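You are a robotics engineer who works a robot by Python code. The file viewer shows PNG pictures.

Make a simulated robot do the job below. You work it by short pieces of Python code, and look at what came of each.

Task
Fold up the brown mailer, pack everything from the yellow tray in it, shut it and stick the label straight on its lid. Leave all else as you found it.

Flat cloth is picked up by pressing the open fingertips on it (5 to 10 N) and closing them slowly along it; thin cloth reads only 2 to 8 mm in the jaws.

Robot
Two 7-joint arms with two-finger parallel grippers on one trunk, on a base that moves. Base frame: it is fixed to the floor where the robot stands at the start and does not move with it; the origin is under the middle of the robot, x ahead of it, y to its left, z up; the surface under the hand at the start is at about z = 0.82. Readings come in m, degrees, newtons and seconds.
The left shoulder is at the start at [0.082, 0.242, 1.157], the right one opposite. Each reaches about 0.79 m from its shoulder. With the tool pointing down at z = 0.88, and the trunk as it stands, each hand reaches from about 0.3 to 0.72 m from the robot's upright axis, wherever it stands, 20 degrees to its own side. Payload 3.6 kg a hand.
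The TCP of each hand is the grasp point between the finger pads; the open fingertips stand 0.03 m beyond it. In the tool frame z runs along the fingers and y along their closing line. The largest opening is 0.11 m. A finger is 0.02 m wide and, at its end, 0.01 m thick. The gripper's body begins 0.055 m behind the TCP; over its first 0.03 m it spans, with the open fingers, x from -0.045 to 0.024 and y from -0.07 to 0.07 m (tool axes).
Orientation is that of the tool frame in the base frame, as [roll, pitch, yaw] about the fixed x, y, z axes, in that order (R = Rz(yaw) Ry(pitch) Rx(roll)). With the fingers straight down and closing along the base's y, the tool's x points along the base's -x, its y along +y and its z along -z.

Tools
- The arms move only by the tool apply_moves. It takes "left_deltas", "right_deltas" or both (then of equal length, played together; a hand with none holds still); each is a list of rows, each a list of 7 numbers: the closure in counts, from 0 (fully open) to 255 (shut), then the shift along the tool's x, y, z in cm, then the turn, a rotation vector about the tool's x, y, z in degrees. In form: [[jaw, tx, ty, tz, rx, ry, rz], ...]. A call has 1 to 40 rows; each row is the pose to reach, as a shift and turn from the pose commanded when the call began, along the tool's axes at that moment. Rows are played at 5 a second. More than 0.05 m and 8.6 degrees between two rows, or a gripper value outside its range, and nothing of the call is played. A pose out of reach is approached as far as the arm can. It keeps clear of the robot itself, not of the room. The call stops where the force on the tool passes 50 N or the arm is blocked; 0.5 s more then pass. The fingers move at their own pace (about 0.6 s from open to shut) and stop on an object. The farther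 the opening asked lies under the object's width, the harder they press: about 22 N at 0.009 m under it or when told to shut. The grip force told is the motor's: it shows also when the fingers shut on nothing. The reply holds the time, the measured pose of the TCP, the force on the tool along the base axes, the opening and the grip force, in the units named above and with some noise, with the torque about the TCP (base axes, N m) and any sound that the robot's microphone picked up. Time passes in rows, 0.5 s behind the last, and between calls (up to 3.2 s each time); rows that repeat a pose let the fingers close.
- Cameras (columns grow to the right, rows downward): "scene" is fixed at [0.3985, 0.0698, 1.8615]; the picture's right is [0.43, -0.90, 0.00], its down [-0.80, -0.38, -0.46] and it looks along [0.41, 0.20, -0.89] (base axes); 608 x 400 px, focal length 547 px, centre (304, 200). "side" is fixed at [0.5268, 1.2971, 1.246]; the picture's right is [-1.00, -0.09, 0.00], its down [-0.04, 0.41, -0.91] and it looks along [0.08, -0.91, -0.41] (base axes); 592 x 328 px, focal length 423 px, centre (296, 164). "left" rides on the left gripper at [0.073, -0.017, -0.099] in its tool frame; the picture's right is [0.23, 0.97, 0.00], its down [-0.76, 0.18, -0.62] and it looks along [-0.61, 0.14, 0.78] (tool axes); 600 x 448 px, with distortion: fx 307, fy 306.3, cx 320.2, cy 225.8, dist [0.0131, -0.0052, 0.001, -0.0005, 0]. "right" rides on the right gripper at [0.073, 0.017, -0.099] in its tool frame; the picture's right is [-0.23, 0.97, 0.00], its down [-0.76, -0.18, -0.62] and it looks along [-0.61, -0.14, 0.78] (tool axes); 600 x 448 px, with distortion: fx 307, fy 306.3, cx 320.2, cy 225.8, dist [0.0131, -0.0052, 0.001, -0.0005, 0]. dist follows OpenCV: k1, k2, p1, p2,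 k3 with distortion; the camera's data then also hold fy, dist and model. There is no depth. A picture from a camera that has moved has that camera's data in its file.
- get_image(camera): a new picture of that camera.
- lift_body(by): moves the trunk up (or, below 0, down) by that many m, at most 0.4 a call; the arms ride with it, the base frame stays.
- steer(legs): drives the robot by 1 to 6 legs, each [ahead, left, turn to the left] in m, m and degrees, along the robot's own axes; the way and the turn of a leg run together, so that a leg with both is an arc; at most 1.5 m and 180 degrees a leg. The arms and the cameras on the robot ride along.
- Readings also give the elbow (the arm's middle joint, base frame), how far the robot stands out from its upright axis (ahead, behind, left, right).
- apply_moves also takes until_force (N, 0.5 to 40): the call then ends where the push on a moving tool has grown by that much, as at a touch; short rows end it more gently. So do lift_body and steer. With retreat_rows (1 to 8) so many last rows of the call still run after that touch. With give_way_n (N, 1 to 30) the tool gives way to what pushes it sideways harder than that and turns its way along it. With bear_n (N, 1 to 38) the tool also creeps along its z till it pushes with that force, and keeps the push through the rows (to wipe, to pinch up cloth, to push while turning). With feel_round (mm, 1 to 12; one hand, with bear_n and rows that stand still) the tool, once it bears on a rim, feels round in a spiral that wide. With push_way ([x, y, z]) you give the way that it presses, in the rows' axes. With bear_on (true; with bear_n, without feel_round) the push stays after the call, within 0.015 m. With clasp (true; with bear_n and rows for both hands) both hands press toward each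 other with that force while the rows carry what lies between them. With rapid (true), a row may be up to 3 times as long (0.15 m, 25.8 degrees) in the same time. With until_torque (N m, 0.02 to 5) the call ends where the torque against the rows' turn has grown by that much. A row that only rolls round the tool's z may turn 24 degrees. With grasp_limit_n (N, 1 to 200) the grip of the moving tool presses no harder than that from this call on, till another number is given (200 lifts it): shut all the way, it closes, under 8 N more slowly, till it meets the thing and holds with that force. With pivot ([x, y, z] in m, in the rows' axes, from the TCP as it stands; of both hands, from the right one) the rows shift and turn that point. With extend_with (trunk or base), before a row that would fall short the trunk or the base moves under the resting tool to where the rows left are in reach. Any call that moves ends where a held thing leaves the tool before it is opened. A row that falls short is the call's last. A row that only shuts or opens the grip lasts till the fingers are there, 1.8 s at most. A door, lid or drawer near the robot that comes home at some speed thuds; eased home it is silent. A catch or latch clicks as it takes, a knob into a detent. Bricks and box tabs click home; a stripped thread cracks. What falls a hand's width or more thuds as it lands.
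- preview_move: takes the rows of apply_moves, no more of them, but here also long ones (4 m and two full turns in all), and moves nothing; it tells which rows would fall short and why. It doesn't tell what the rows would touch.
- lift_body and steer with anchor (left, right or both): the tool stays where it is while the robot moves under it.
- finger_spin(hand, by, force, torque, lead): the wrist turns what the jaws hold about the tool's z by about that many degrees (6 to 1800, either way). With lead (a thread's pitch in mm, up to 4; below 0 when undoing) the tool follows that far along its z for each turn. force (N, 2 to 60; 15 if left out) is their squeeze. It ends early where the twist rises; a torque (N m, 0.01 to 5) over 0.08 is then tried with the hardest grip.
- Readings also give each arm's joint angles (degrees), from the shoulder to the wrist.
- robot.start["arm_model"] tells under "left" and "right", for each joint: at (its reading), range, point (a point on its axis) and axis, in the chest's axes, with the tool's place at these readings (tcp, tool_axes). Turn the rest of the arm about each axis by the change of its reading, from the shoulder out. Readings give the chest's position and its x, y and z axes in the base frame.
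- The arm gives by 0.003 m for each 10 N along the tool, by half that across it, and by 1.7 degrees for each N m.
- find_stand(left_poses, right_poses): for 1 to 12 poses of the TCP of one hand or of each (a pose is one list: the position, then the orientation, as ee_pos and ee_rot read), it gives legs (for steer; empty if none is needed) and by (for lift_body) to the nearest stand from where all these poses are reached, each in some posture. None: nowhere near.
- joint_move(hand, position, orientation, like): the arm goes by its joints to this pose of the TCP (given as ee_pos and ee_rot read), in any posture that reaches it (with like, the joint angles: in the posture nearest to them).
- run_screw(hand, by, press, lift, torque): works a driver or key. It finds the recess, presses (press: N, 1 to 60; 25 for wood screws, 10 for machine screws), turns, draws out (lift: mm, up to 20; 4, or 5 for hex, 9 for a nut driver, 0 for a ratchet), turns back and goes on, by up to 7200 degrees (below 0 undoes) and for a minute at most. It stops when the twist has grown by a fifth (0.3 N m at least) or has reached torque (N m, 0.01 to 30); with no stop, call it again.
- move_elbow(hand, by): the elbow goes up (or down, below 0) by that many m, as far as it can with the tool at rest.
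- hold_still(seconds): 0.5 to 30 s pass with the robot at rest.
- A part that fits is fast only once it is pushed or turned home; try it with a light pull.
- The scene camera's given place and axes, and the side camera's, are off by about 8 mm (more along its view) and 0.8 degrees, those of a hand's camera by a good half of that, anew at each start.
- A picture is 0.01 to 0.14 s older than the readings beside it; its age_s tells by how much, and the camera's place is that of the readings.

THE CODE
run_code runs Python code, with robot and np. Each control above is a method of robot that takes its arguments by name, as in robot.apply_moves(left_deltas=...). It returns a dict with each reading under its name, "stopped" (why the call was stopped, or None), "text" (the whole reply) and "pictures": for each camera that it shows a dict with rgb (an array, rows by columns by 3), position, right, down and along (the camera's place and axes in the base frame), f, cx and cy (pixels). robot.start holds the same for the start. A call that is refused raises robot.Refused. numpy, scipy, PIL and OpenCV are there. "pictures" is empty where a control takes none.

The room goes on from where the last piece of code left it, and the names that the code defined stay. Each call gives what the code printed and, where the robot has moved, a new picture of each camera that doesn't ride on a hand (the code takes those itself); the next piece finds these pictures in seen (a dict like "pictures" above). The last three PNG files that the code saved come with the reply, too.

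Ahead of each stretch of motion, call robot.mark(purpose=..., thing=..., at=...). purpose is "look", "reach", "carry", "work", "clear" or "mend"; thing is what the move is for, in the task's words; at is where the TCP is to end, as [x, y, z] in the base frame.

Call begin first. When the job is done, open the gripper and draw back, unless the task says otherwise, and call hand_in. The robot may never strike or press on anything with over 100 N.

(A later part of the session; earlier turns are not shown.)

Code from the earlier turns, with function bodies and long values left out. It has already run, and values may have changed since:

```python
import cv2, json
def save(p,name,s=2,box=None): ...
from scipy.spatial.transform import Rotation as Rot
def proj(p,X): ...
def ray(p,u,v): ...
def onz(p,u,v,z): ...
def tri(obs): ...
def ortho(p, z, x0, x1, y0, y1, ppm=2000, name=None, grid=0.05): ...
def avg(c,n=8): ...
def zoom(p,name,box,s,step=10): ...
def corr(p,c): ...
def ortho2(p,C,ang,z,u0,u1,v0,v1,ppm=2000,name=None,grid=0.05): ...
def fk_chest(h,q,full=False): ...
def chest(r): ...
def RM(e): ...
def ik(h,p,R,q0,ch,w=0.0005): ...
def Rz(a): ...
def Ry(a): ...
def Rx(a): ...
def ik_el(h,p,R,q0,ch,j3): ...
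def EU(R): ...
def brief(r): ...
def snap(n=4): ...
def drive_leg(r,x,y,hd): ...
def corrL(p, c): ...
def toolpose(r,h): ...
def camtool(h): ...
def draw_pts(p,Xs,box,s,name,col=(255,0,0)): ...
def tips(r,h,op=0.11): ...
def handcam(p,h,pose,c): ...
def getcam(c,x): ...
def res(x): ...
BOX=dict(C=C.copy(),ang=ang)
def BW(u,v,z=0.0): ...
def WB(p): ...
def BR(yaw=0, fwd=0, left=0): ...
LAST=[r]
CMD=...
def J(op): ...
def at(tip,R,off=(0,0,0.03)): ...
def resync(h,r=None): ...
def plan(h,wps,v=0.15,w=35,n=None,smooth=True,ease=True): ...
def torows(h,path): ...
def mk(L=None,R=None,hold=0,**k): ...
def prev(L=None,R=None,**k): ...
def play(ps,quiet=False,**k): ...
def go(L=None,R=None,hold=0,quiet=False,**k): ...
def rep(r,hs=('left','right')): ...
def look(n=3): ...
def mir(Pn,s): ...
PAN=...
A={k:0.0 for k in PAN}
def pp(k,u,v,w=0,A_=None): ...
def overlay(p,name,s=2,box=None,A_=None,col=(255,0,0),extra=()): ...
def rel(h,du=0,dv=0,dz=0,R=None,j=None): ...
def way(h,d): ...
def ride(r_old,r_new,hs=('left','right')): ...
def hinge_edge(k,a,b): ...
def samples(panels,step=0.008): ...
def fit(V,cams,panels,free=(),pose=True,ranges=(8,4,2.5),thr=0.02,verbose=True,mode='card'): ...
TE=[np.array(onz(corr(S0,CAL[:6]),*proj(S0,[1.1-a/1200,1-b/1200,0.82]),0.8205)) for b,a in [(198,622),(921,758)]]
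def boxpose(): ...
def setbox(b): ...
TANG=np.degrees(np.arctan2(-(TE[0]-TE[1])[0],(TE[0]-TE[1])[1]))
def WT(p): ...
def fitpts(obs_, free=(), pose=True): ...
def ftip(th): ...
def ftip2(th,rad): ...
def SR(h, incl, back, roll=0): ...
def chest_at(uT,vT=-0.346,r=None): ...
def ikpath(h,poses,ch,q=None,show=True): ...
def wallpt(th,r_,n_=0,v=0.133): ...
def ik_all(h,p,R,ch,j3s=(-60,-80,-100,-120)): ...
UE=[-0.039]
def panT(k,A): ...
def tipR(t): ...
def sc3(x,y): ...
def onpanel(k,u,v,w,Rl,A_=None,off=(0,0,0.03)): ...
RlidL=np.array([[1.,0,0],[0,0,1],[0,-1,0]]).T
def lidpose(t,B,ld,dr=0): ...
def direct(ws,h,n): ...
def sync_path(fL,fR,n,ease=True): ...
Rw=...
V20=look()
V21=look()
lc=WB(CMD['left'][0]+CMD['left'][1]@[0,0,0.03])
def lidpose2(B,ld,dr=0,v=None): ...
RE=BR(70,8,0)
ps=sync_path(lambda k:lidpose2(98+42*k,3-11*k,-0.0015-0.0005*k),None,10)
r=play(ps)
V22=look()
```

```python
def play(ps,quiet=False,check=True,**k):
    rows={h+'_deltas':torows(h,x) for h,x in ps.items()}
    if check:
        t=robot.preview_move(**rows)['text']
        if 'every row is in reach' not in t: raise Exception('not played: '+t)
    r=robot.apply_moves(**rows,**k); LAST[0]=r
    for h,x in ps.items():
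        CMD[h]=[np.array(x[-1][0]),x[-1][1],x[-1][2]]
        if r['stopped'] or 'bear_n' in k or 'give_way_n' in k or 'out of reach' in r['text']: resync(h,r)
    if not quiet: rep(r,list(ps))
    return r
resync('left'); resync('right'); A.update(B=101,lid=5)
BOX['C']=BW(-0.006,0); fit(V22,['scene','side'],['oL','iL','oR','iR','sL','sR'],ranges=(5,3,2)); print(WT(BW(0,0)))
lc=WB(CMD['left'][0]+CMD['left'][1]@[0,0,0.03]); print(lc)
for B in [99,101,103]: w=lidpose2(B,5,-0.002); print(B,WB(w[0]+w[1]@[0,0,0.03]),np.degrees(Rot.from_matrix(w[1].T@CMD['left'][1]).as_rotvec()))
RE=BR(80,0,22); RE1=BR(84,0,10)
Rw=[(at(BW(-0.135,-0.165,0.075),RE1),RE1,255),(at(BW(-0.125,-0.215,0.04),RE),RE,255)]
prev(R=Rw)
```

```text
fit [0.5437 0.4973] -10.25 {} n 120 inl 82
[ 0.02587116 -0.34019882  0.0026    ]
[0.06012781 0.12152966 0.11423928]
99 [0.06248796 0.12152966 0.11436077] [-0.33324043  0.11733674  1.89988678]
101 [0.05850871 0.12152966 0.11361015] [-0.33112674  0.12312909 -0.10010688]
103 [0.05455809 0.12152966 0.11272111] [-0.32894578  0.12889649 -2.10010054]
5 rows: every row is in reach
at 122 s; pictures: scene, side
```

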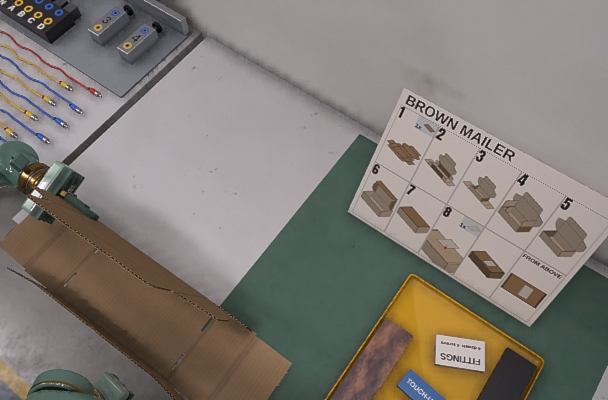

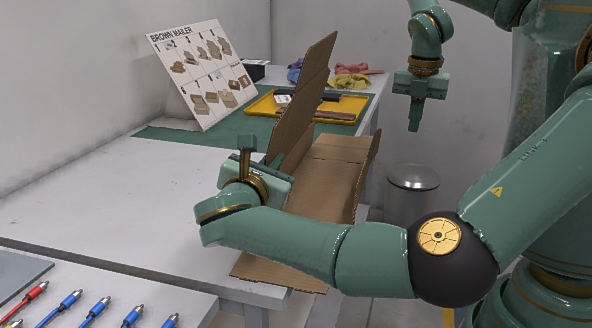

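```python
robot.mark(purpose='reach',thing='brown mailer: right front ear',at=Rw[-1][0].tolist())
r=go([lidpose2(101,5,-0.0042)],Rw)
ps=sync_path(lambda k:lidpose2(101+39*k,5-13*k,-0.0045+0.0015*k),None,11)
for h in ps: ps[h]+=[ps[h][-1]]*2
robot.mark(purpose='work',thing='brown mailer: overfold the back wall',at=ps['left'][-1][0].tolist())
r=play(ps)
A.update(B=139,lid=-7)
V23=look(); overlay(V23['scene'],'b.png',3,(0,80,340,400)); overlay(V23['side'],'a.png',3,(100,0,420,328)); overlay(V23['right'],'c.png',1.5)
```

```text
t 124.1 stopped: None
  left tip(uvz) [0.0586 0.1215 0.1147] err mm [-0.5 -0.1  3.1] deg 0.3 F [-0.4 -0.4 10.4] T [ 0.02 -0.02  0.06] op 0.0025 g 21.8 q [  57.   38.  -55.   69.  -52.   82. -138.]
  right tip(uvz) [-0.1244 -0.2139  0.0394] err mm [ 0.5  1.1 -0.6] deg 0.3 F [-0.  -0.9  0.7] T [-0.    0.01  0.  ] op 0.0 g 17.5 q [ 104.   72. -114.  132.  107.  -65.   -5.]
  > left joints allow a turn about the tool's z of: [40.0, -350.0]
  > right joints allow a turn about the tool's z of: [180.0, -160.0]
t 126.8 stopped: None
  left tip(uvz) [-0.0025  0.1193  0.082 ] err mm [-0.5 -2.3  3.7] deg 1.2 F [-3.2  1.2 12.8] T [-0.   -0.37  0.07] op 0.0025 g 22.5 q [  43.   44.  -48.   83.  -54.   76. -164.]
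  right tip(uvz) [-0.1246 -0.2138  0.0397] err mm [ 0.2  1.2 -0.3] deg 0.3 F [0.1 0.7 0.2] T [-0.02  0.02  0.03] op 0.0 g 17.1 q [ 104.   72. -114.  132.  107.  -65.   -5.]
  > left_mean force: [-3.2, 1.18, 11.69]
  > right_mean force: [-0.29, 0.29, -0.05]
  > left joints allow a turn about the tool's z of: [10.0, -360.0]
at 127 s; pictures: scene, side, b.png, a.png, c.png
```

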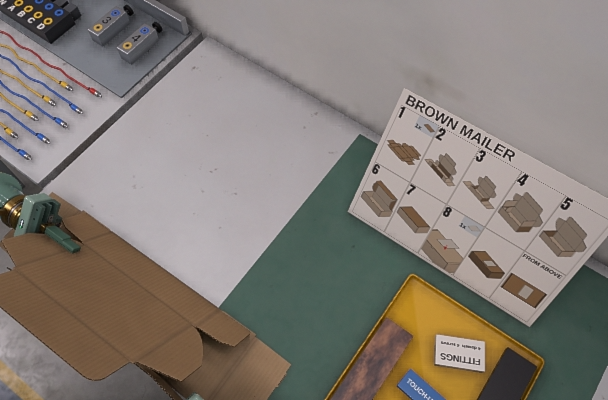

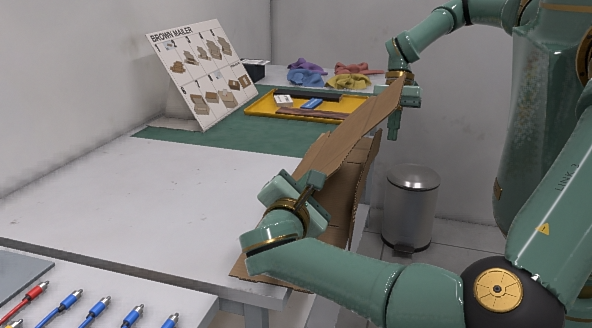

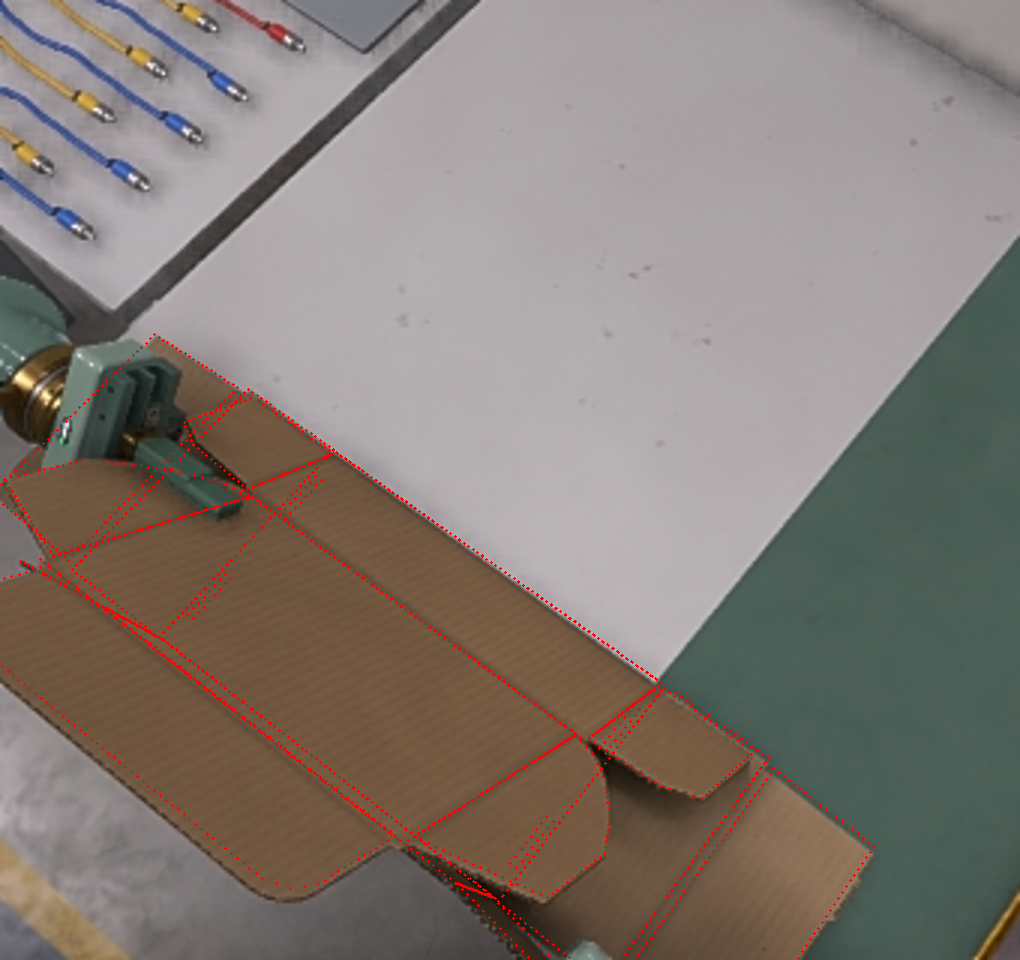

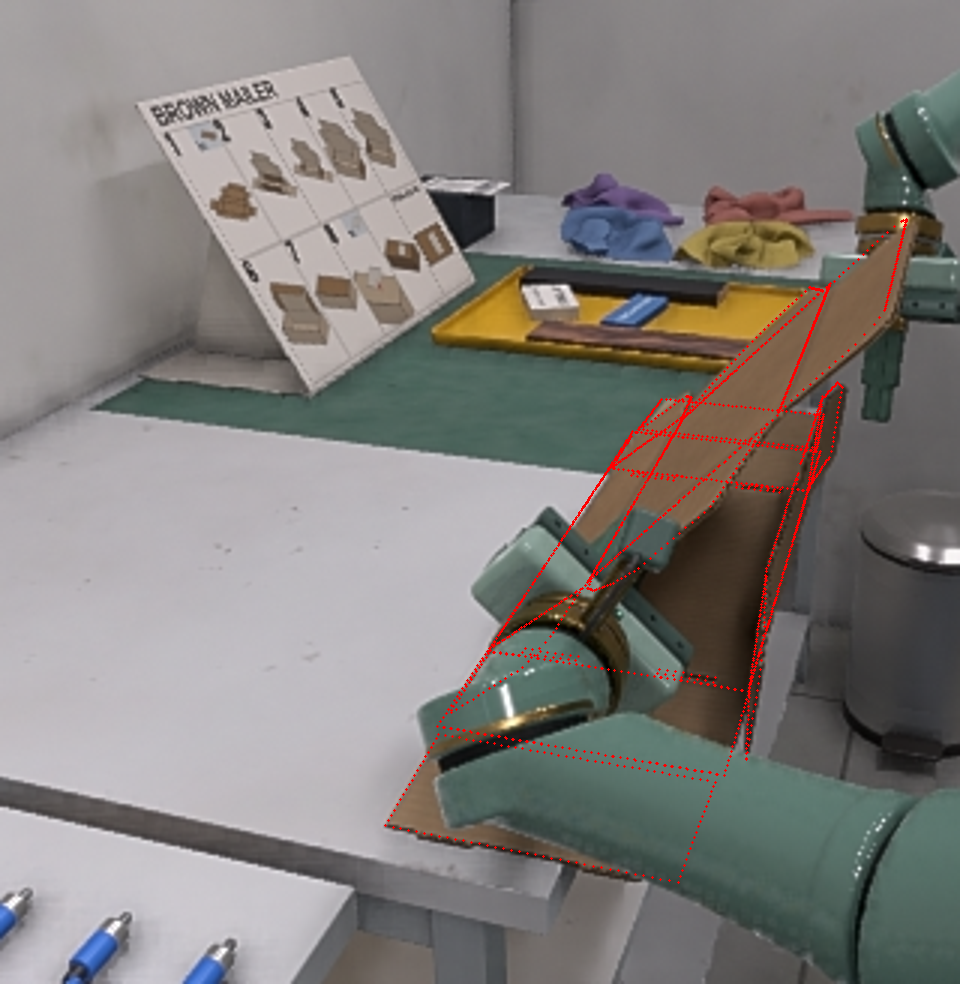

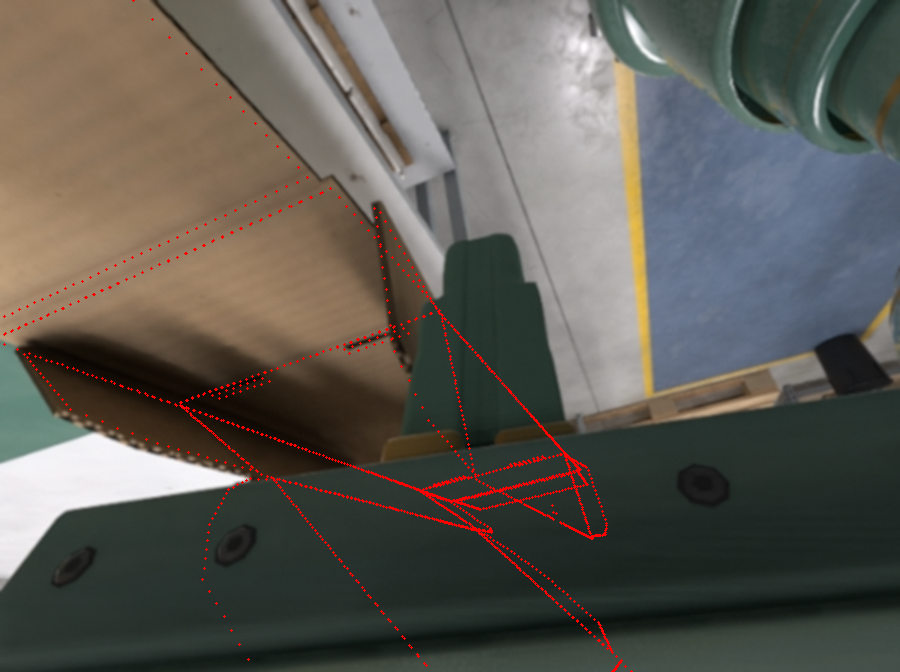

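```python
r=robot.hold_still(seconds=28); LAST[0]=r; rep(r)
ps=sync_path(lambda k:lidpose2(140-51*k,-8+6*k,-0.003-0.0007*k),None,11)
for h in ps: ps[h]+=[ps[h][-1]]*2
robot.mark(purpose='work',thing='brown mailer: back wall upright',at=ps['left'][-1][0].tolist())
r=play(ps)
A.update(B=89,lid=-2)
V24=look(); fit(V24,['scene','side'],['oL','iL','oR','iR','sL','sR'],ranges=(5,3,2)); print(WT(BW(0,0)))
overlay(V24['scene'],'b.png',3,(0,80,340,400)); overlay(V24['side'],'a.png',3,(100,0,420,328)); overlay(V24['right'],'c.png',1.5)
```

```text
t 154.8 stopped: None
  left tip(uvz) [-0.0045  0.1212  0.0811] err mm [-2.4 -0.3  2.8] deg 1.0 F [-3.5 -0.4 10.4] T [-0.05 -0.38  0.02] op 0.0025 g 21.5 q [  43.   44.  -48.   82.  -54.   76. -164.]
  right tip(uvz) [-0.1246 -0.2137  0.0397] err mm [ 0.3  1.3 -0.3] deg 0.2 F [-0.3  0.3  0.4] T [-0.07 -0.03  0.  ] op 0.0 g 17.2 q [ 104.   72. -114.  132.  107.  -65.   -5.]
  > left_mean force: [-3.36, 0.97, 10.82]
  > right_mean force: [0.01, 0.01, 0.05]
t 157.5 stopped: None
  left tip(uvz) [0.0873 0.1204 0.1183] err mm [ 0.8 -1.2  4. ] deg 0.7 F [ 1.2 -0.6  9.2] T [-0.02 -0.12 -0.01] op 0.0025 g 21.8 q [  62.   34.  -57.   59.  -53.   86. -122.]
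  right tip(uvz) [-0.1243 -0.2139  0.0395] err mm [ 0.7  1.1 -0.5] deg 0.2 F [-0.1  0.3  0. ] T [-0.03 -0.01 -0.01] op 0.0 g 17.0 q [ 104.   72. -114.  132.  107.  -65.   -5.]
  > left_mean force: [0.65, -1.38, 8.62]
  > right_mean force: [-0.02, -0.52, 0.07]
  > left joints allow a turn about the tool's z of: [50.0, -330.0]
fit [0.5449 0.4971] -10.42 {} n 97 inl 70
[ 0.02703541 -0.34021858  0.0026    ]
at 158 s; pictures: scene, side, b.png, a.png, c.png
```

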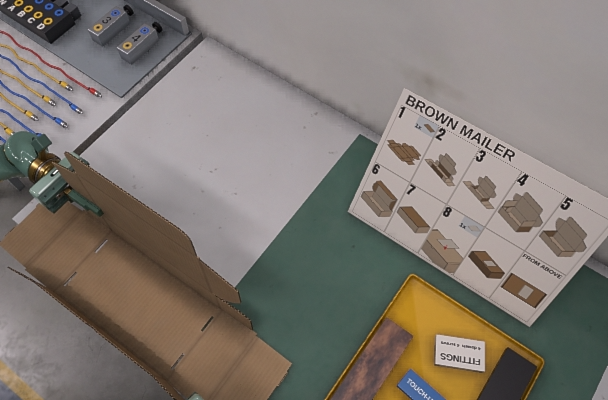

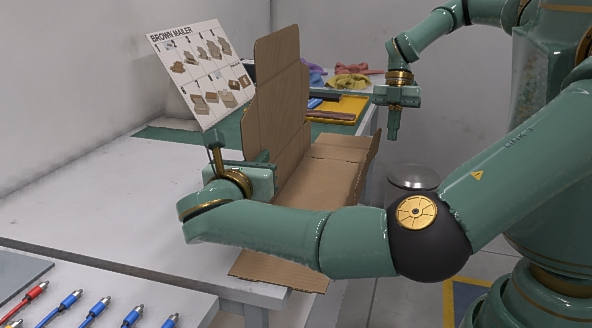

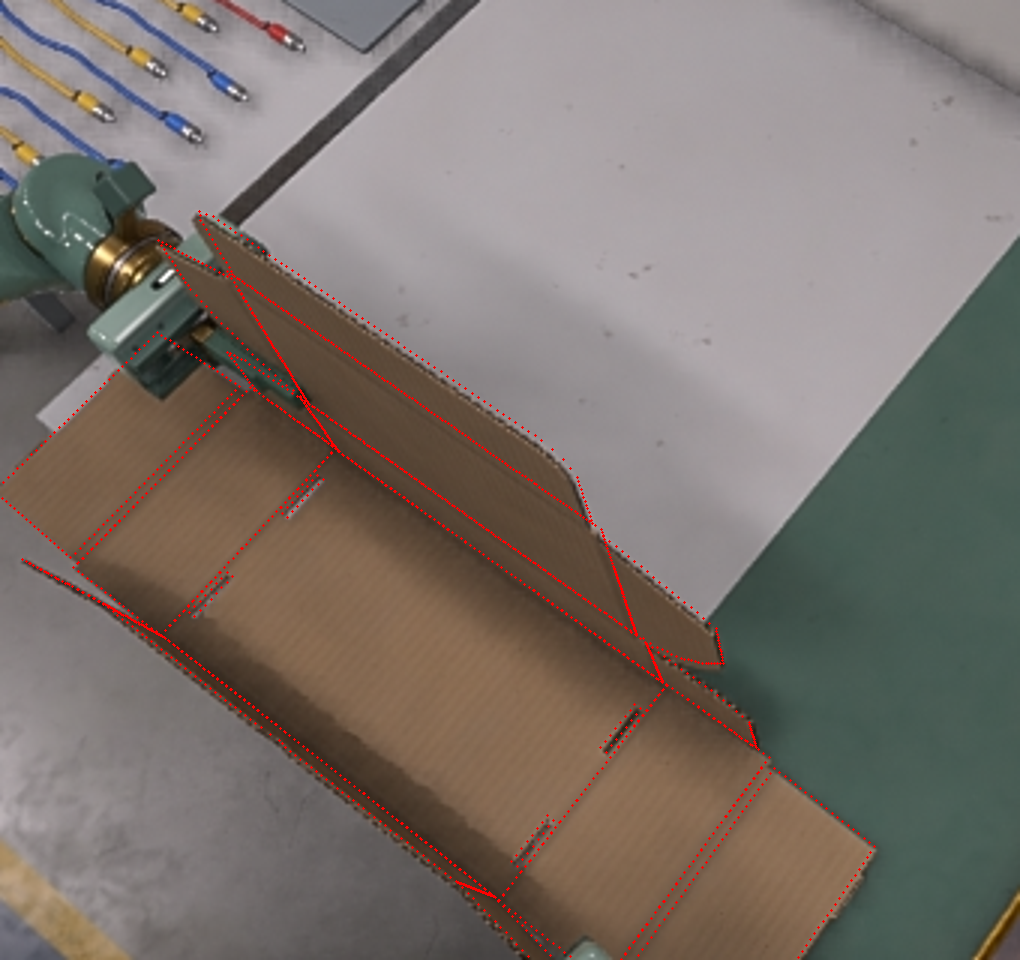

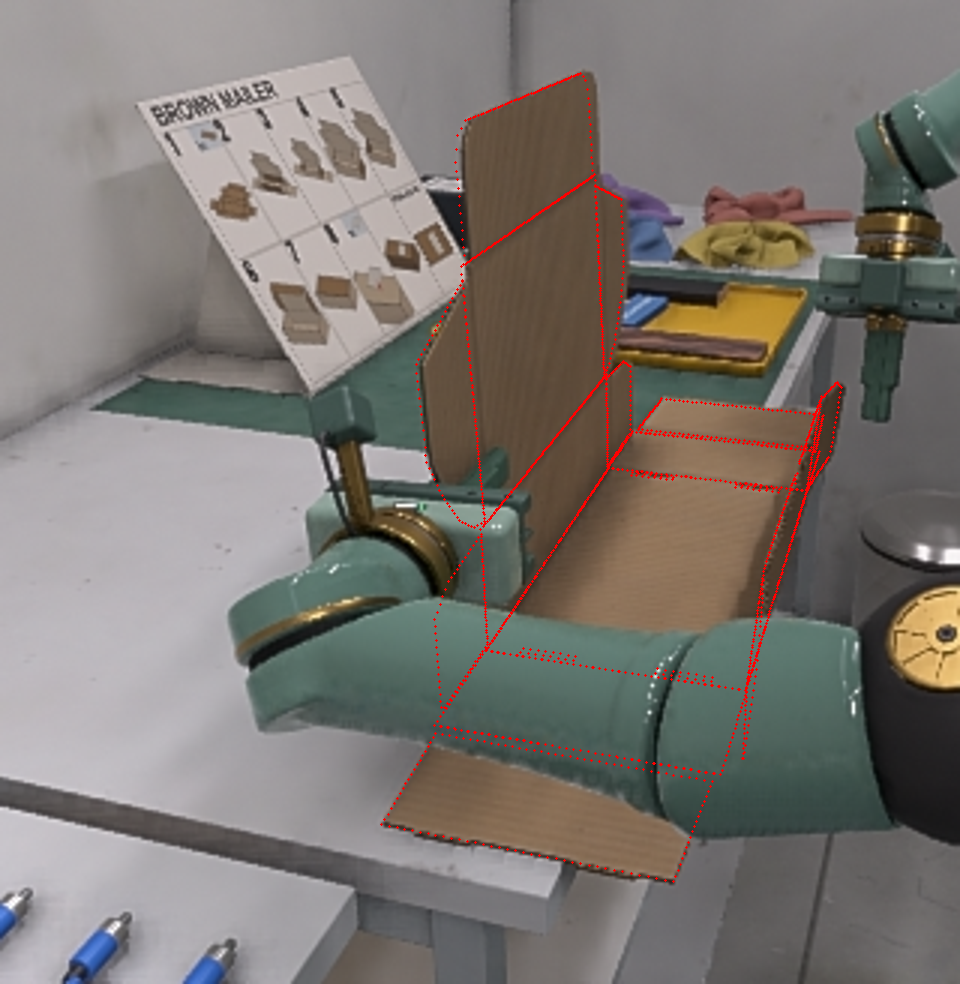

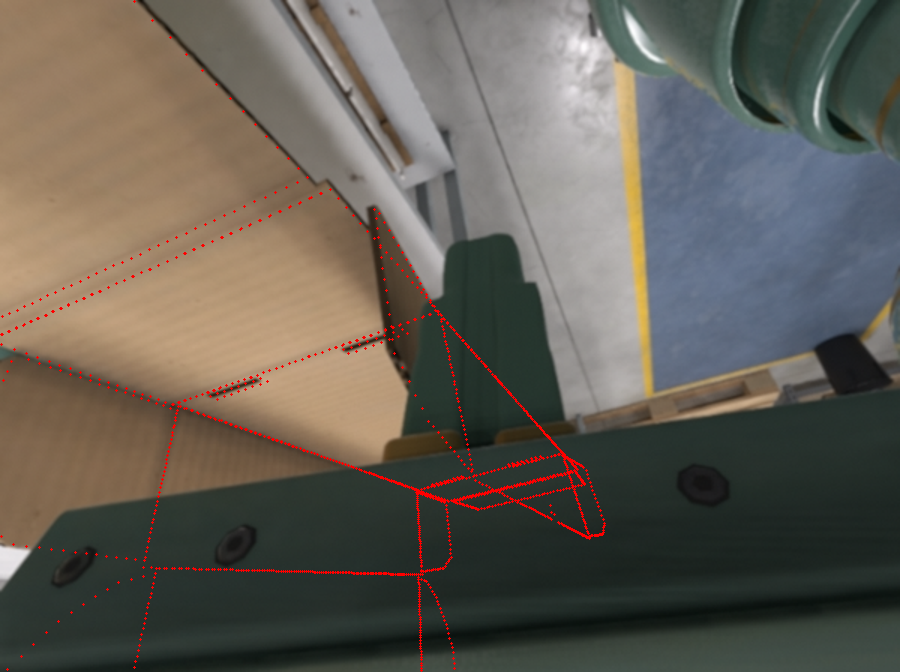

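```python
from matplotlib.path import Path as MPath
TH=0.0014
def panT(k,A):
    par,p,ax,_=PAN[k]
    if par is None:
        Rk=Ry(-A.get('base',0)); p=np.array([UE[0],0,-0.003]); return Rk,p-Rk@p
    R0,t0=panT(par,A); Rk=Rot.from_rotvec(np.radians(A[k])*np.array([*ax,0.])).as_matrix(); p=np.array([*p,-TH])
    return R0@Rk,R0@(p-Rk@p)+t0
GRID={}
for k in PAN:
    Q=np.array(PAN[k][3]); lo,hi=Q.min(0),Q.max(0)
    g=np.stack(np.meshgrid(np.arange(lo[0],hi[0],0.004),np.arange(lo[1],hi[1],0.004)),-1).reshape(-1,2); g=g[MPath(Q).contains_points(g)]
    e=np.concatenate([np.linspace(a,b,max(2,int(np.linalg.norm(a-b)/0.002))) for a,b in zip(Q,np.roll(Q,-1,0))])
    g=np.r_[g,e]; GRID[k]=np.c_[g,np.full(len(g),-TH)]
def parts(h,jaw):
    o=0.055*(1-jaw/255); cy=-0.019 if h=='left' else 0.019; B={}
    for s,n in [(1,'+'),(-1,'-')]:
        f=lambda a,b:tuple(sorted((s*(o+a),s*(o+b))))
        B['tip'+n]=((-.0095,.0095),f(0,.0105),(0,.03)); B['fin'+n]=((-.011,.011),f(0,.016),(-.048,0)); B['car'+n]=((-.013,.013),f(0,.017),(-.068,-.048))
    B['body']=((-.024,.024),(-.059,.059),(-.113,-.056)); B['box']=((-.045,-.02),(-.02,.02),(-.105,-.055))
    B['flange']=((-.03,.03),(-.03,.03),(-.15,-.113)); B['wrist']=((-.045,.045),(-.045,.045),(-.24,-.15))
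    B['cam']=((.066,.1),(cy-.016,cy+.016),(-.13,-.094)); B['rod']=((.03,.08),(cy/2-.01,cy/2+.01),(-.14,-.115))
    return B
def sdf(X,b):
    b=np.array(b); c=b.mean(1); e=(b[:,1]-b[:,0])/2; q=np.abs(X-c)-e
    return np.linalg.norm(np.maximum(q,0),axis=1)+np.minimum(q.max(1),0)
def clear(h,w,A_=None,panels=None,table=True):
    A_=A_ or A; Rb=Rz(-BOX['ang'])@w[1]; pb=WB(w[0]); B=parts(h,w[2]); out={}
    for k in panels or PAN:
        R,t=panT(k,A_); X=((GRID[k]@R.T+t)-pb)@Rb
        for n,b in B.items(): out[(n,k)]=sdf(X,b).min()-TH
    if table and not panels:
        for n,b in B.items():
            Cn=np.array([[x,y,z] for x in np.linspace(*b[0],3) for y in np.linspace(*b[1],3) for z in np.linspace(*b[2],6)]); Xw=Cn@w[1].T+w[0]
            T_=(Xw-np.r_[TE[0][:2],0.8203])@Rz(TANG); d=np.where(T_[:,0]>0,T_[:,2],np.where(T_[:,2]>0,np.hypot(T_[:,0],T_[:,2]),-T_[:,0])); out[(n,'table')]=d.min()
    return out
def near(h,w,A_=None,lim=0.012):
    c=clear(h,w,A_); return ' '.join('%s/%s:%.0f'%(k[0],k[1],1000*v) for k,v in sorted(c.items(),key=lambda x:x[1]) if v<lim)
def touch(h,w,d,k,A_,far=0.04,only=None):
    # slide the pose along d (box axes), from far back, until it touches panel k
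    d=Rz(BOX['ang'])@np.array(d,float); d/=np.linalg.norm(d); s=-far
    for i in range(40):
        c=clear(h,(w[0]+s*d,w[1],w[2]),A_,[k]); g=min(v for kk,v in c.items() if only is None or kk[0][:3] in only)
        if g<2e-4 or s>far: break
        s+=g
    return (w[0]+s*d,w[1],w[2])
def push_pose(h,k,u,v,R,A_,jaw=255,off=(0,0,0.03),only=('tip','fin')):
    Rk,t=panT(k,A_); w=(at(BW(*(Rk@np.array([u,v,-TH])+t)),R,off),R,jaw)
    return touch(h,w,Rk[:,2],k,A_,far=0.03,only=only)
def tipof(w): return np.round(WB(w[0]+w[1]@[0,0,0.03]),3)
A['F']=86; A['eFR']=A['eFL']=-8; A['eBR']=A['eBL']=-3
earF=[]
for b in [-8,15,40,65,90,115,140]:
    A_={**A,'eFR':b}; R=BR(80-10*b/140,-8*max(b-60,0)/80,22); w=push_pose('right','eFR',-0.122,-0.197,R,A_); earF.append(w); print(b,tipof(w),near('right',w,A_))
earB=[]
for b in [-3,20,45,70,95,120,140]:
    A_={**A,'eBR':b,'eFR':82}; k=(b+3)/143; R=BR(10+20*k,-8+33*k,45-20*k); w=push_pose('right','eBR',0.118,-0.197,R,A_); earB.append(w); print(b,tipof(w),near('right',w,A_))
_=ikpath('right',earF+earB,chest(LAST[0]))
```

```text
Traceback (most recent call last):
  File "code46", line 2, in <module>
    from matplotlib.path import Path as MPath
ModuleNotFoundError: No module named 'matplotlib'
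at 158 s; pictures: none, as the robot has not moved
```

```python
TH=0.0014
def panT(k,A):
    par,p,ax,_=PAN[k]
    if par is None:
        Rk=Ry(-A.get('base',0)); p=np.array([UE[0],0,-0.003]); return Rk,p-Rk@p
    R0,t0=panT(par,A); Rk=Rot.from_rotvec(np.radians(A[k])*np.array([*ax,0.])).as_matrix(); p=np.array([*p,-TH])
    return R0@Rk,R0@(p-Rk@p)+t0
GRID={}
for k in PAN:
    Q=np.array(PAN[k][3]); lo,hi=Q.min(0),Q.max(0)
    g=np.stack(np.meshgrid(np.arange(lo[0],hi[0],0.004),np.arange(lo[1],hi[1],0.004)),-1).reshape(-1,2)
    g=g[[cv2.pointPolygonTest((Q*1000).astype(np.float32),(float(a*1000),float(b*1000)),False)>0 for a,b in g]]
    e=np.concatenate([np.linspace(a,b,max(2,int(np.linalg.norm(a-b)/0.002))) for a,b in zip(Q,np.roll(Q,-1,0))])
    g=np.r_[g,e]; GRID[k]=np.c_[g,np.full(len(g),-TH)]
def parts(h,jaw):
    o=0.055*(1-jaw/255); cy=-0.019 if h=='left' else 0.019; B={}
    for s,n in [(1,'+'),(-1,'-')]:
        f=lambda a,b:tuple(sorted((s*(o+a),s*(o+b))))
        B['tip'+n]=((-.0095,.0095),f(0,.0105),(0,.03)); B['fin'+n]=((-.011,.011),f(0,.016),(-.048,0)); B['car'+n]=((-.013,.013),f(0,.017),(-.068,-.048))
    B['body']=((-.024,.024),(-.059,.059),(-.113,-.056)); B['box']=((-.045,-.02),(-.02,.02),(-.105,-.055))
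    B['flange']=((-.03,.03),(-.03,.03),(-.15,-.113)); B['wrist']=((-.045,.045),(-.045,.045),(-.24,-.15))
    B['cam']=((.066,.1),(cy-.016,cy+.016),(-.13,-.094)); B['rod']=((.03,.08),(cy/2-.01,cy/2+.01),(-.14,-.115))
    return B
def sdf(X,b):
    b=np.array(b); c=b.mean(1); e=(b[:,1]-b[:,0])/2; q=np.abs(X-c)-e
    return np.linalg.norm(np.maximum(q,0),axis=1)+np.minimum(q.max(1),0)
def clear(h,w,A_=None,panels=None,table=True):
    A_=A_ or A; Rb=Rz(-BOX['ang'])@w[1]; pb=WB(w[0]); B=parts(h,w[2]); out={}
    for k in panels or PAN:
        R,t=panT(k,A_); X=((GRID[k]@R.T+t)-pb)@Rb
        for n,b in B.items(): out[(n,k)]=sdf(X,b).min()-TH
    if table and not panels:
        for n,b in B.items():
            Cn=np.array([[x,y,z] for x in np.linspace(*b[0],3) for y in np.linspace(*b[1],3) for z in np.linspace(*b[2],6)]); Xw=Cn@w[1].T+w[0]
            T_=(Xw-np.r_[TE[0][:2],0.8203])@Rz(TANG); d=np.where(T_[:,0]>0,T_[:,2],np.where(T_[:,2]>0,np.hypot(T_[:,0],T_[:,2]),-T_[:,0])); out[(n,'table')]=d.min()
    return out
def near(h,w,A_=None,lim=0.012):
    c=clear(h,w,A_); return ' '.join('%s/%s:%.0f'%(k[0],k[1],1000*v) for k,v in sorted(c.items(),key=lambda x:x[1]) if v<lim)
def touch(h,w,d,k,A_,far=0.04,only=None):
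    d=Rz(BOX['ang'])@np.array(d,float); d/=np.linalg.norm(d); s=-far
    for i in range(40):
        c=clear(h,(w[0]+s*d,w[1],w[2]),A_,[k]); g=min(v for kk,v in c.items() if only is None or kk[0][:3] in only)
        if g<2e-4 or s>far: break
        s+=g
    return (w[0]+s*d,w[1],w[2])
def push_pose(h,k,u,v,R,A_,jaw=255,off=(0,0,0.03),only=('tip','fin')):
    Rk,t=panT(k,A_); w=(at(BW(*(Rk@np.array([u,v,-TH])+t)),R,off),R,jaw)
    return touch(h,w,Rk[:,2],k,A_,far=0.03,only=only)
def tipof(w): return np.round(WB(w[0]+w[1]@[0,0,0.03]),3)
A['F']=86; A['eFR']=A['eFL']=-8; A['eBR']=A['eBL']=-3
earF=[]
for b in [-8,15,40,65,90,115,140]:
    A_={**A,'eFR':b}; R=BR(80-10*b/140,-8*max(b-60,0)/80,22); w=push_pose('right','eFR',-0.122,-0.197,R,A_); earF.append(w); print(b,tipof(w),near('right',w,A_))
earB=[]
for b in [-3,20,45,70,95,120,140]:
    A_={**A,'eBR':b,'eFR':82}; k=(b+3)/143; R=BR(10+20*k,-8+33*k,45-20*k); w=push_pose('right','eBR',0.118,-0.197,R,A_); earB.append(w); print(b,tipof(w),near('right',w,A_))
_=ikpath('right',earF+earB,chest(LAST[0]))
```

```text
-8 [-0.114 -0.193  0.036] fin-/eFR:0 tip-/eFR:6
15 [-0.09  -0.2    0.038] fin-/eFR:0 tip-/eFR:5
40 [-0.062 -0.194  0.04 ] tip-/eFR:0 fin-/eFR:1 tip+/eFR:6 fin+/eFR:10
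65 [-0.043 -0.178  0.041] tip-/eFR:0 tip+/eFR:2 fin-/eFR:7 fin+/eFR:9
90 [-0.033 -0.157  0.042] tip+/eFR:0 tip-/eFR:2 fin+/eFR:8 fin-/eFR:12
115 [-0.032 -0.134  0.042] tip+/eFR:0 tip-/eFR:5 fin+/eFR:6
140 [-0.042 -0.113  0.042] tip+/eFR:0 fin+/eFR:6 tip-/eFR:8
-3 [ 0.097 -0.196  0.034] tip+/eBR:0 fin+/eBR:0 tip-/eBR:1 fin-/eBR:3
20 [ 0.078 -0.198  0.035] tip+/eBR:0 fin+/eBR:3 body/dR:4 tip-/eBR:4 fin-/eBR:11
45 [ 0.056 -0.192  0.035] tip+/eBR:0 fin+/eBR:6 tip-/eBR:8
70 [ 0.038 -0.174  0.035] tip+/eBR:0 fin+/eBR:9 tip-/eBR:9
95 [ 0.03  -0.153  0.036] tip+/eBR:0 tip-/eBR:8 fin+/eBR:10
120 [ 0.032 -0.129  0.035] tip+/eBR:0 tip-/eBR:5
140 [ 0.041 -0.112  0.035] tip+/eBR:0 tip-/eBR:2
[ 103.   66. -113.  129.  105.  -63.   -3.] 0.0 el [-0.25 -0.51  0.33]
[ 103.   65. -112.  124.  110.  -64.   -6.] 0.0 el [-0.25 -0.51  0.33]
[ 103.   61. -111.  118.  113.  -64.   -7.] 0.0 el [-0.23 -0.5   0.33]
[ 103.   56. -111.  114.  116.  -64.   -5.] 0.0 el [-0.21 -0.48  0.33]
[ 103.   50. -110.  109.  120.  -65.   -4.] 0.0 el [-0.18 -0.46  0.33]
[ 103.   46. -110.  106.  123.  -66.   -1.] 0.0 el [-0.17 -0.44  0.33]
[ 103.   42. -110.  106.  125.  -67.    2.] 0.0 el [-0.16 -0.43  0.34]
[ 87.  37. -95.  52. 163. -89.  16.] 0.0 el [-0.15 -0.4   0.27]
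[ 88.  46. -95.  71. 151. -74.  16.] 0.0 el [-0.17 -0.44  0.28]
[ 89.  52. -97.  87. 137. -61.  20.] 0.0 el [-0.2  -0.47  0.29]
[  91.   55. -100.  100.  119.  -51.   30.] 0.0 el [-0.21 -0.48  0.3 ]
[  92.   55. -101.  108.   98.  -48.   46.] 0.0 el [-0.2  -0.48  0.3 ]
[  90.   51. -100.  113.   80.  -51.   61.] 0.0 el [-0.19 -0.46  0.29]
[  89.   47. -100.  114.   70.  -56.   70.] 0.0 el [-0.18 -0.45  0.29]
at 158 s; pictures: none, as the robot has not moved
```

```python
robot.mark(purpose='work',thing='brown mailer: fold the right front ear in',at=earF[-1][0].tolist())
r=go(R=earF,v=0.07,hold=3)
A['eFR']=140
V25=look(); overlay(V25['scene'],'b.png',5,(100,250,320,400)); overlay(V25['right'],'c.png',1.5)
```

```text
t 161.4 stopped: None
  left tip(uvz) [0.0859 0.1209 0.1182] err mm [ 1.1 -0.9  4. ] deg 0.8 F [ 1.9  0.3 10.7] T [ 0.11 -0.13 -0.06] op 0.0025 g 21.9 q [  62.   34.  -58.   58.  -53.   88. -123.]
  right tip(uvz) [-0.0426 -0.1116  0.0418] err mm [-0.7  1.7  0.2] deg 0.0 F [-0.2 -0.5  1.4] T [ 0.02 -0.01  0.  ] op 0.0 g 17.7 q [ 102.   42. -110.  106.  125.  -67.    2.]
  > left_mean force: [1.22, -0.32, 9.82]
  > right_mean force: [-0.08, -0.52, 0.42]
  > right joints allow a turn about the tool's z of: [200.0, -190.0]
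at 161 s; pictures: scene, side, b.png, c.png
```

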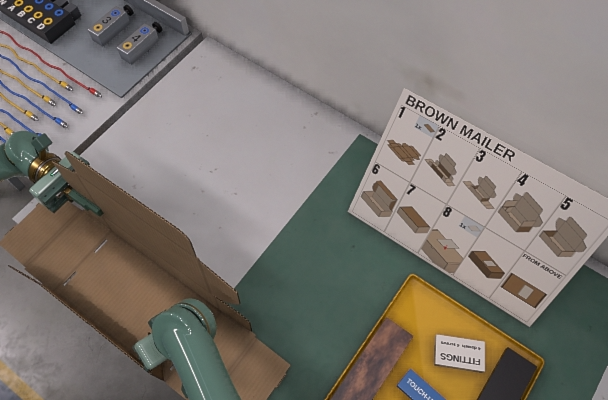

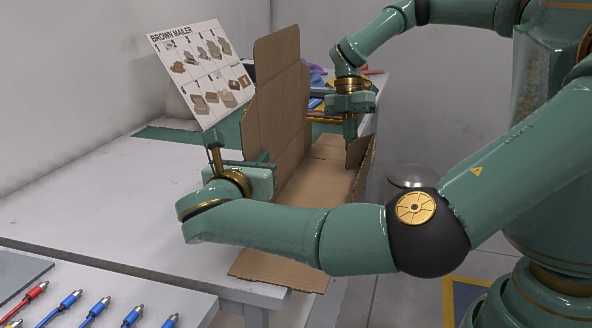

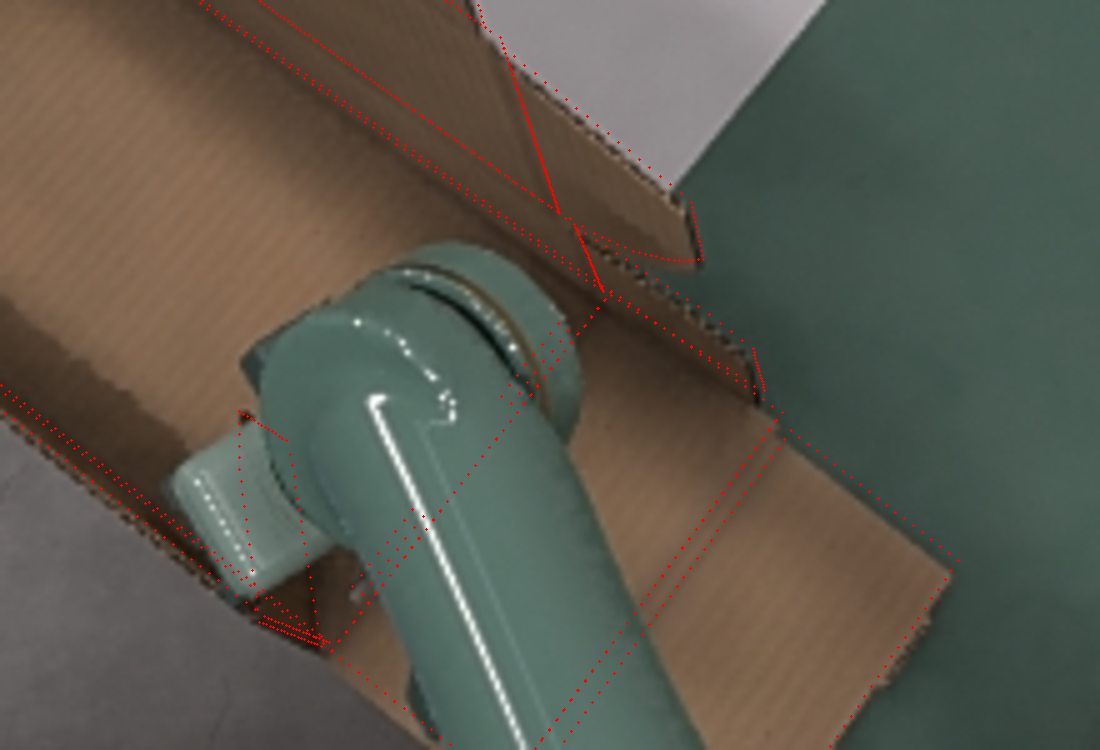

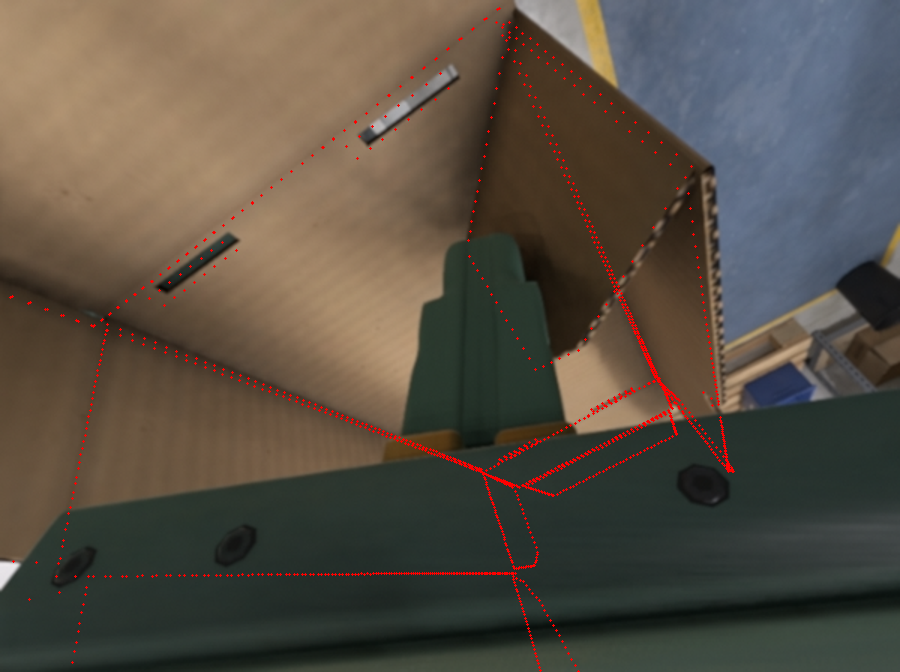

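```python
r=robot.hold_still(seconds=8); LAST[0]=r
BOX['ang']-=0.5; fit(V25,['scene','side','right'],['oL','iL','oR','iR','sL','sR'],ranges=(3,2))
def scan(h,path,A_=None,lim=0.008,step=1):
    for i,w in list(enumerate(path))[::step]:
        s=near(h,w,A_,lim)
        if s: print('  row',i,tipof(w),s)
earB=[]
for b in [-3,20,45,70,95,120,141]:
    A_={**A,'eBR':b,'eFR':82}; k=(b+3)/143; R=BR(10+20*k,0+25*k,42-17*k); w=push_pose('right','eBR',0.114,-0.201,R,A_); earB.append(w); print(b,tipof(w),near('right',w,A_))
Ra=BR(55,0,28); Rb_=BR(22,2,40); Rc=earB[0][1]
Rw=[earF[-2],earF[-3],(at(BW(-0.03,-0.195,0.042),Ra),Ra,255),(at(BW(0.06,-0.25,0.036),Rb_),Rb_,255),(at(BW(0.104,-0.245,0.034),Rc),Rc,255),(at(BW(0.108,-0.21,0.031),Rc),Rc,255)]
A['eFR']=82
ps=mk(R=Rw,v=0.13); scan('right',ps['right'][3:])
robot.mark(purpose='reach',thing='brown mailer: right back ear',at=Rw[-1][0].tolist())
r=play(ps)
V26=look(); overlay(V26['scene'],'b.png',5,(100,250,320,400)); overlay(V26['right'],'c.png',1.5)
```

```text
fit [0.5437 0.4978] -10.84 {} n 114 inl 82
-3 [ 0.102 -0.2    0.03 ] fin+/eBR:0 fin-/eBR:3 tip+/eBR:3 tip-/eBR:4 body/dR:12
20 [ 0.077 -0.203  0.031] fin+/eBR:0 tip+/eBR:1 tip-/eBR:5 body/dR:7 fin-/eBR:8
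45 [ 0.053 -0.195  0.031] tip+/eBR:0 fin+/eBR:4 tip-/eBR:8
70 [ 0.034 -0.175  0.031] tip+/eBR:0 fin+/eBR:7 tip-/eBR:9
95 [ 0.026 -0.152  0.032] tip+/eBR:0 fin+/eFR:8 tip-/eBR:8 fin+/eBR:10
120 [ 0.028 -0.127  0.032] tip+/eBR:0 tip-/eBR:5 fin+/eFR:9 fin-/eFR:9
141 [ 0.039 -0.108  0.031] tip+/eBR:0 tip-/eBR:2
  row 11 [ 0.108 -0.21   0.031] fin+/eBR:6
t 173.4 stopped: None
  left tip(uvz) [0.0865 0.1213 0.1182] err mm [ 1.2 -0.7  3.9] deg 0.6 F [ 1.8 -0.4  9.6] T [ 0.11 -0.08 -0.04] op 0.0025 g 22.0 q [  62.   34.  -58.   58.  -53.   87. -122.]
  right tip(uvz) [ 0.1075 -0.2089  0.0308] err mm [-0.6  1.1 -0.2] deg 0.4 F [0.1 0.1 0.7] T [-0.03 -0.02  0.03] op 0.0 g 17.0 q [ 85.  44. -90.  64. 149. -76.  18.]
  > right joints allow a turn about the tool's z of: [160.0, -210.0]
at 173 s; pictures: scene, side, b.png, c.png
```

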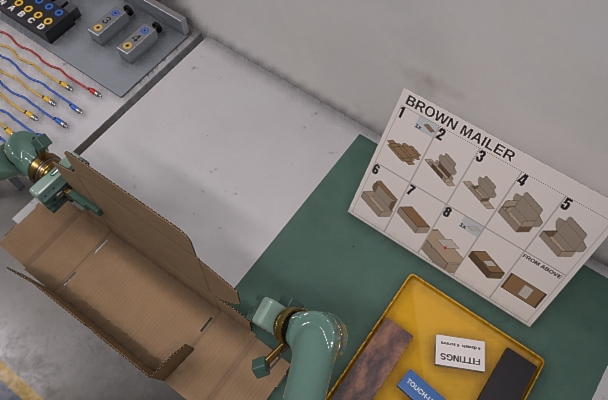

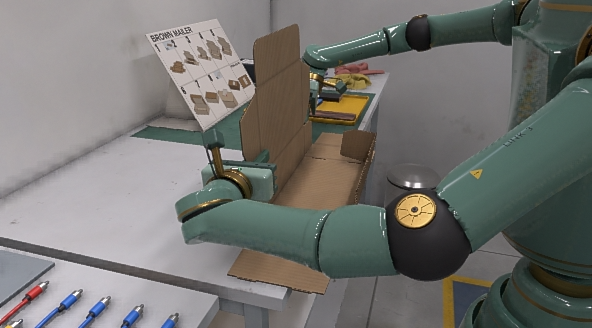

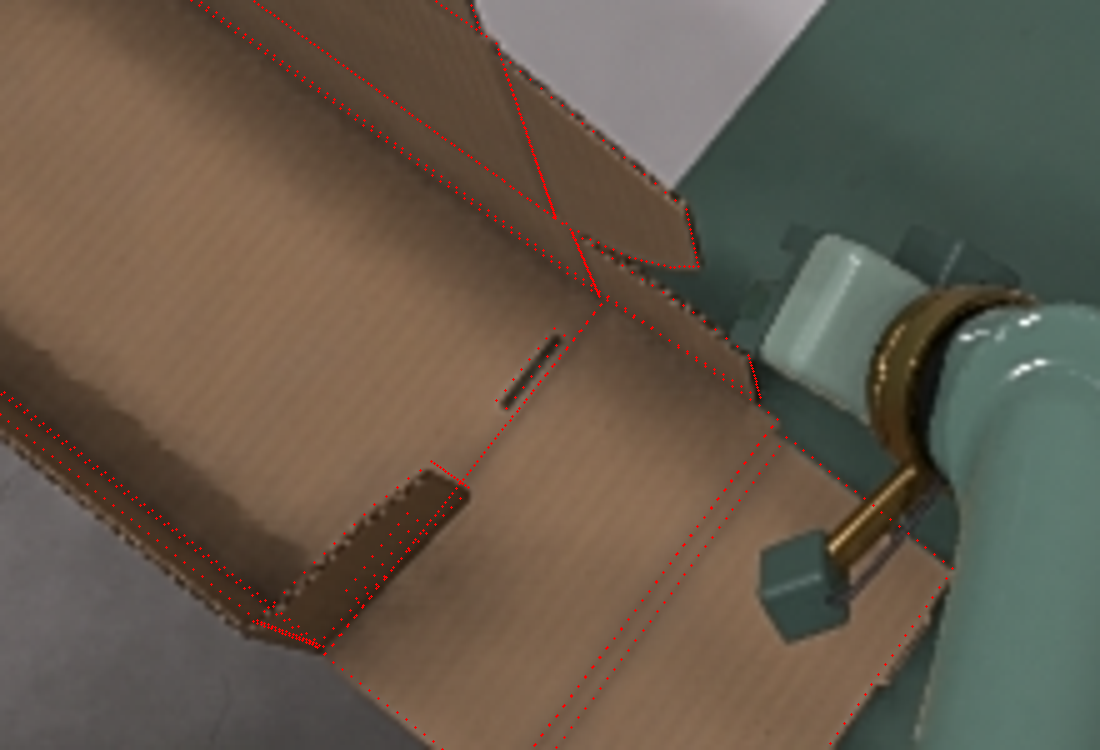

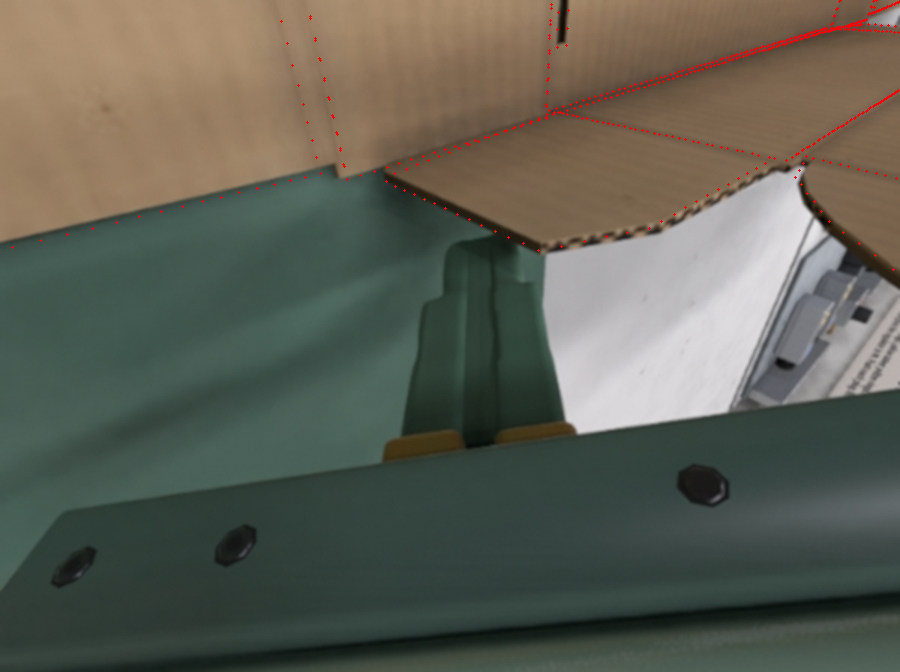

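```python
A['eFR']=77; A['F']=83
earB=[]
for b in [-3,20,45,70,95,120,145]:
    A_={**A,'eBR':b}; k=(b+3)/143; R=BR(10+20*k,0+25*k,42-17*k); w=push_pose('right','eBR',0.114,-0.198,R,A_); earB.append(w); print(b,tipof(w),near('right',w,A_,0.009))
robot.mark(purpose='work',thing='brown mailer: fold the right back ear in',at=earB[-1][0].tolist())
r=go(R=earB,v=0.07,hold=3)
A['eBR']=143
r=robot.hold_still(seconds=10); LAST[0]=r
V27=look(); overlay(V27['scene'],'b.png',5,(100,250,320,400)); overlay(V27['right'],'c.png',1.5); overlay(V27['side'],'a.png',6,(280,80,400,220))
```

```text
-3 [ 0.102 -0.197  0.03 ] fin+/eBR:0 fin-/eBR:3 tip+/eBR:3 tip-/eBR:4
20 [ 0.078 -0.2    0.031] tip+/eBR:0 fin+/eBR:0 body/dR:4 tip-/eBR:5 fin-/eBR:7
45 [ 0.056 -0.193  0.031] tip+/eBR:0 fin+/eBR:4 tip-/eBR:8
70 [ 0.037 -0.174  0.031] tip+/eBR:0 fin+/eBR:7 tip-/eBR:9
95 [ 0.029 -0.152  0.032] tip+/eBR:0 tip-/eBR:8
120 [ 0.03  -0.129  0.032] tip+/eBR:0 tip-/eBR:6
145 [ 0.044 -0.108  0.031] tip+/eBR:0 tip-/eBR:2
t 177.1 stopped: None
  left tip(uvz) [0.0861 0.1219 0.1167] err mm [ 0.8 -0.   2.4] deg 0.7 F [1.1 1.7 9.1] T [ 0.09 -0.08  0.01] op 0.0025 g 22.2 q [  62.   34.  -58.   58.  -53.   87. -122.]
  right tip(uvz) [ 0.0437 -0.106   0.0328] err mm [-0.1  1.4  1.4] deg 0.4 F [-1.4 -0.9  0.2] T [ 0.   -0.02  0.02] op 0.0 g 17.4 q [ 86.  47. -97. 114.  68. -58.  72.]
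  > left_mean force: [1.24, 0.29, 8.88]
  > right_mean force: [-0.38, -0.64, -0.1]
  > right joints allow a turn about the tool's z of: [110.0, -280.0]
at 187 s; pictures: scene, side, b.png, c.png, a.png
```

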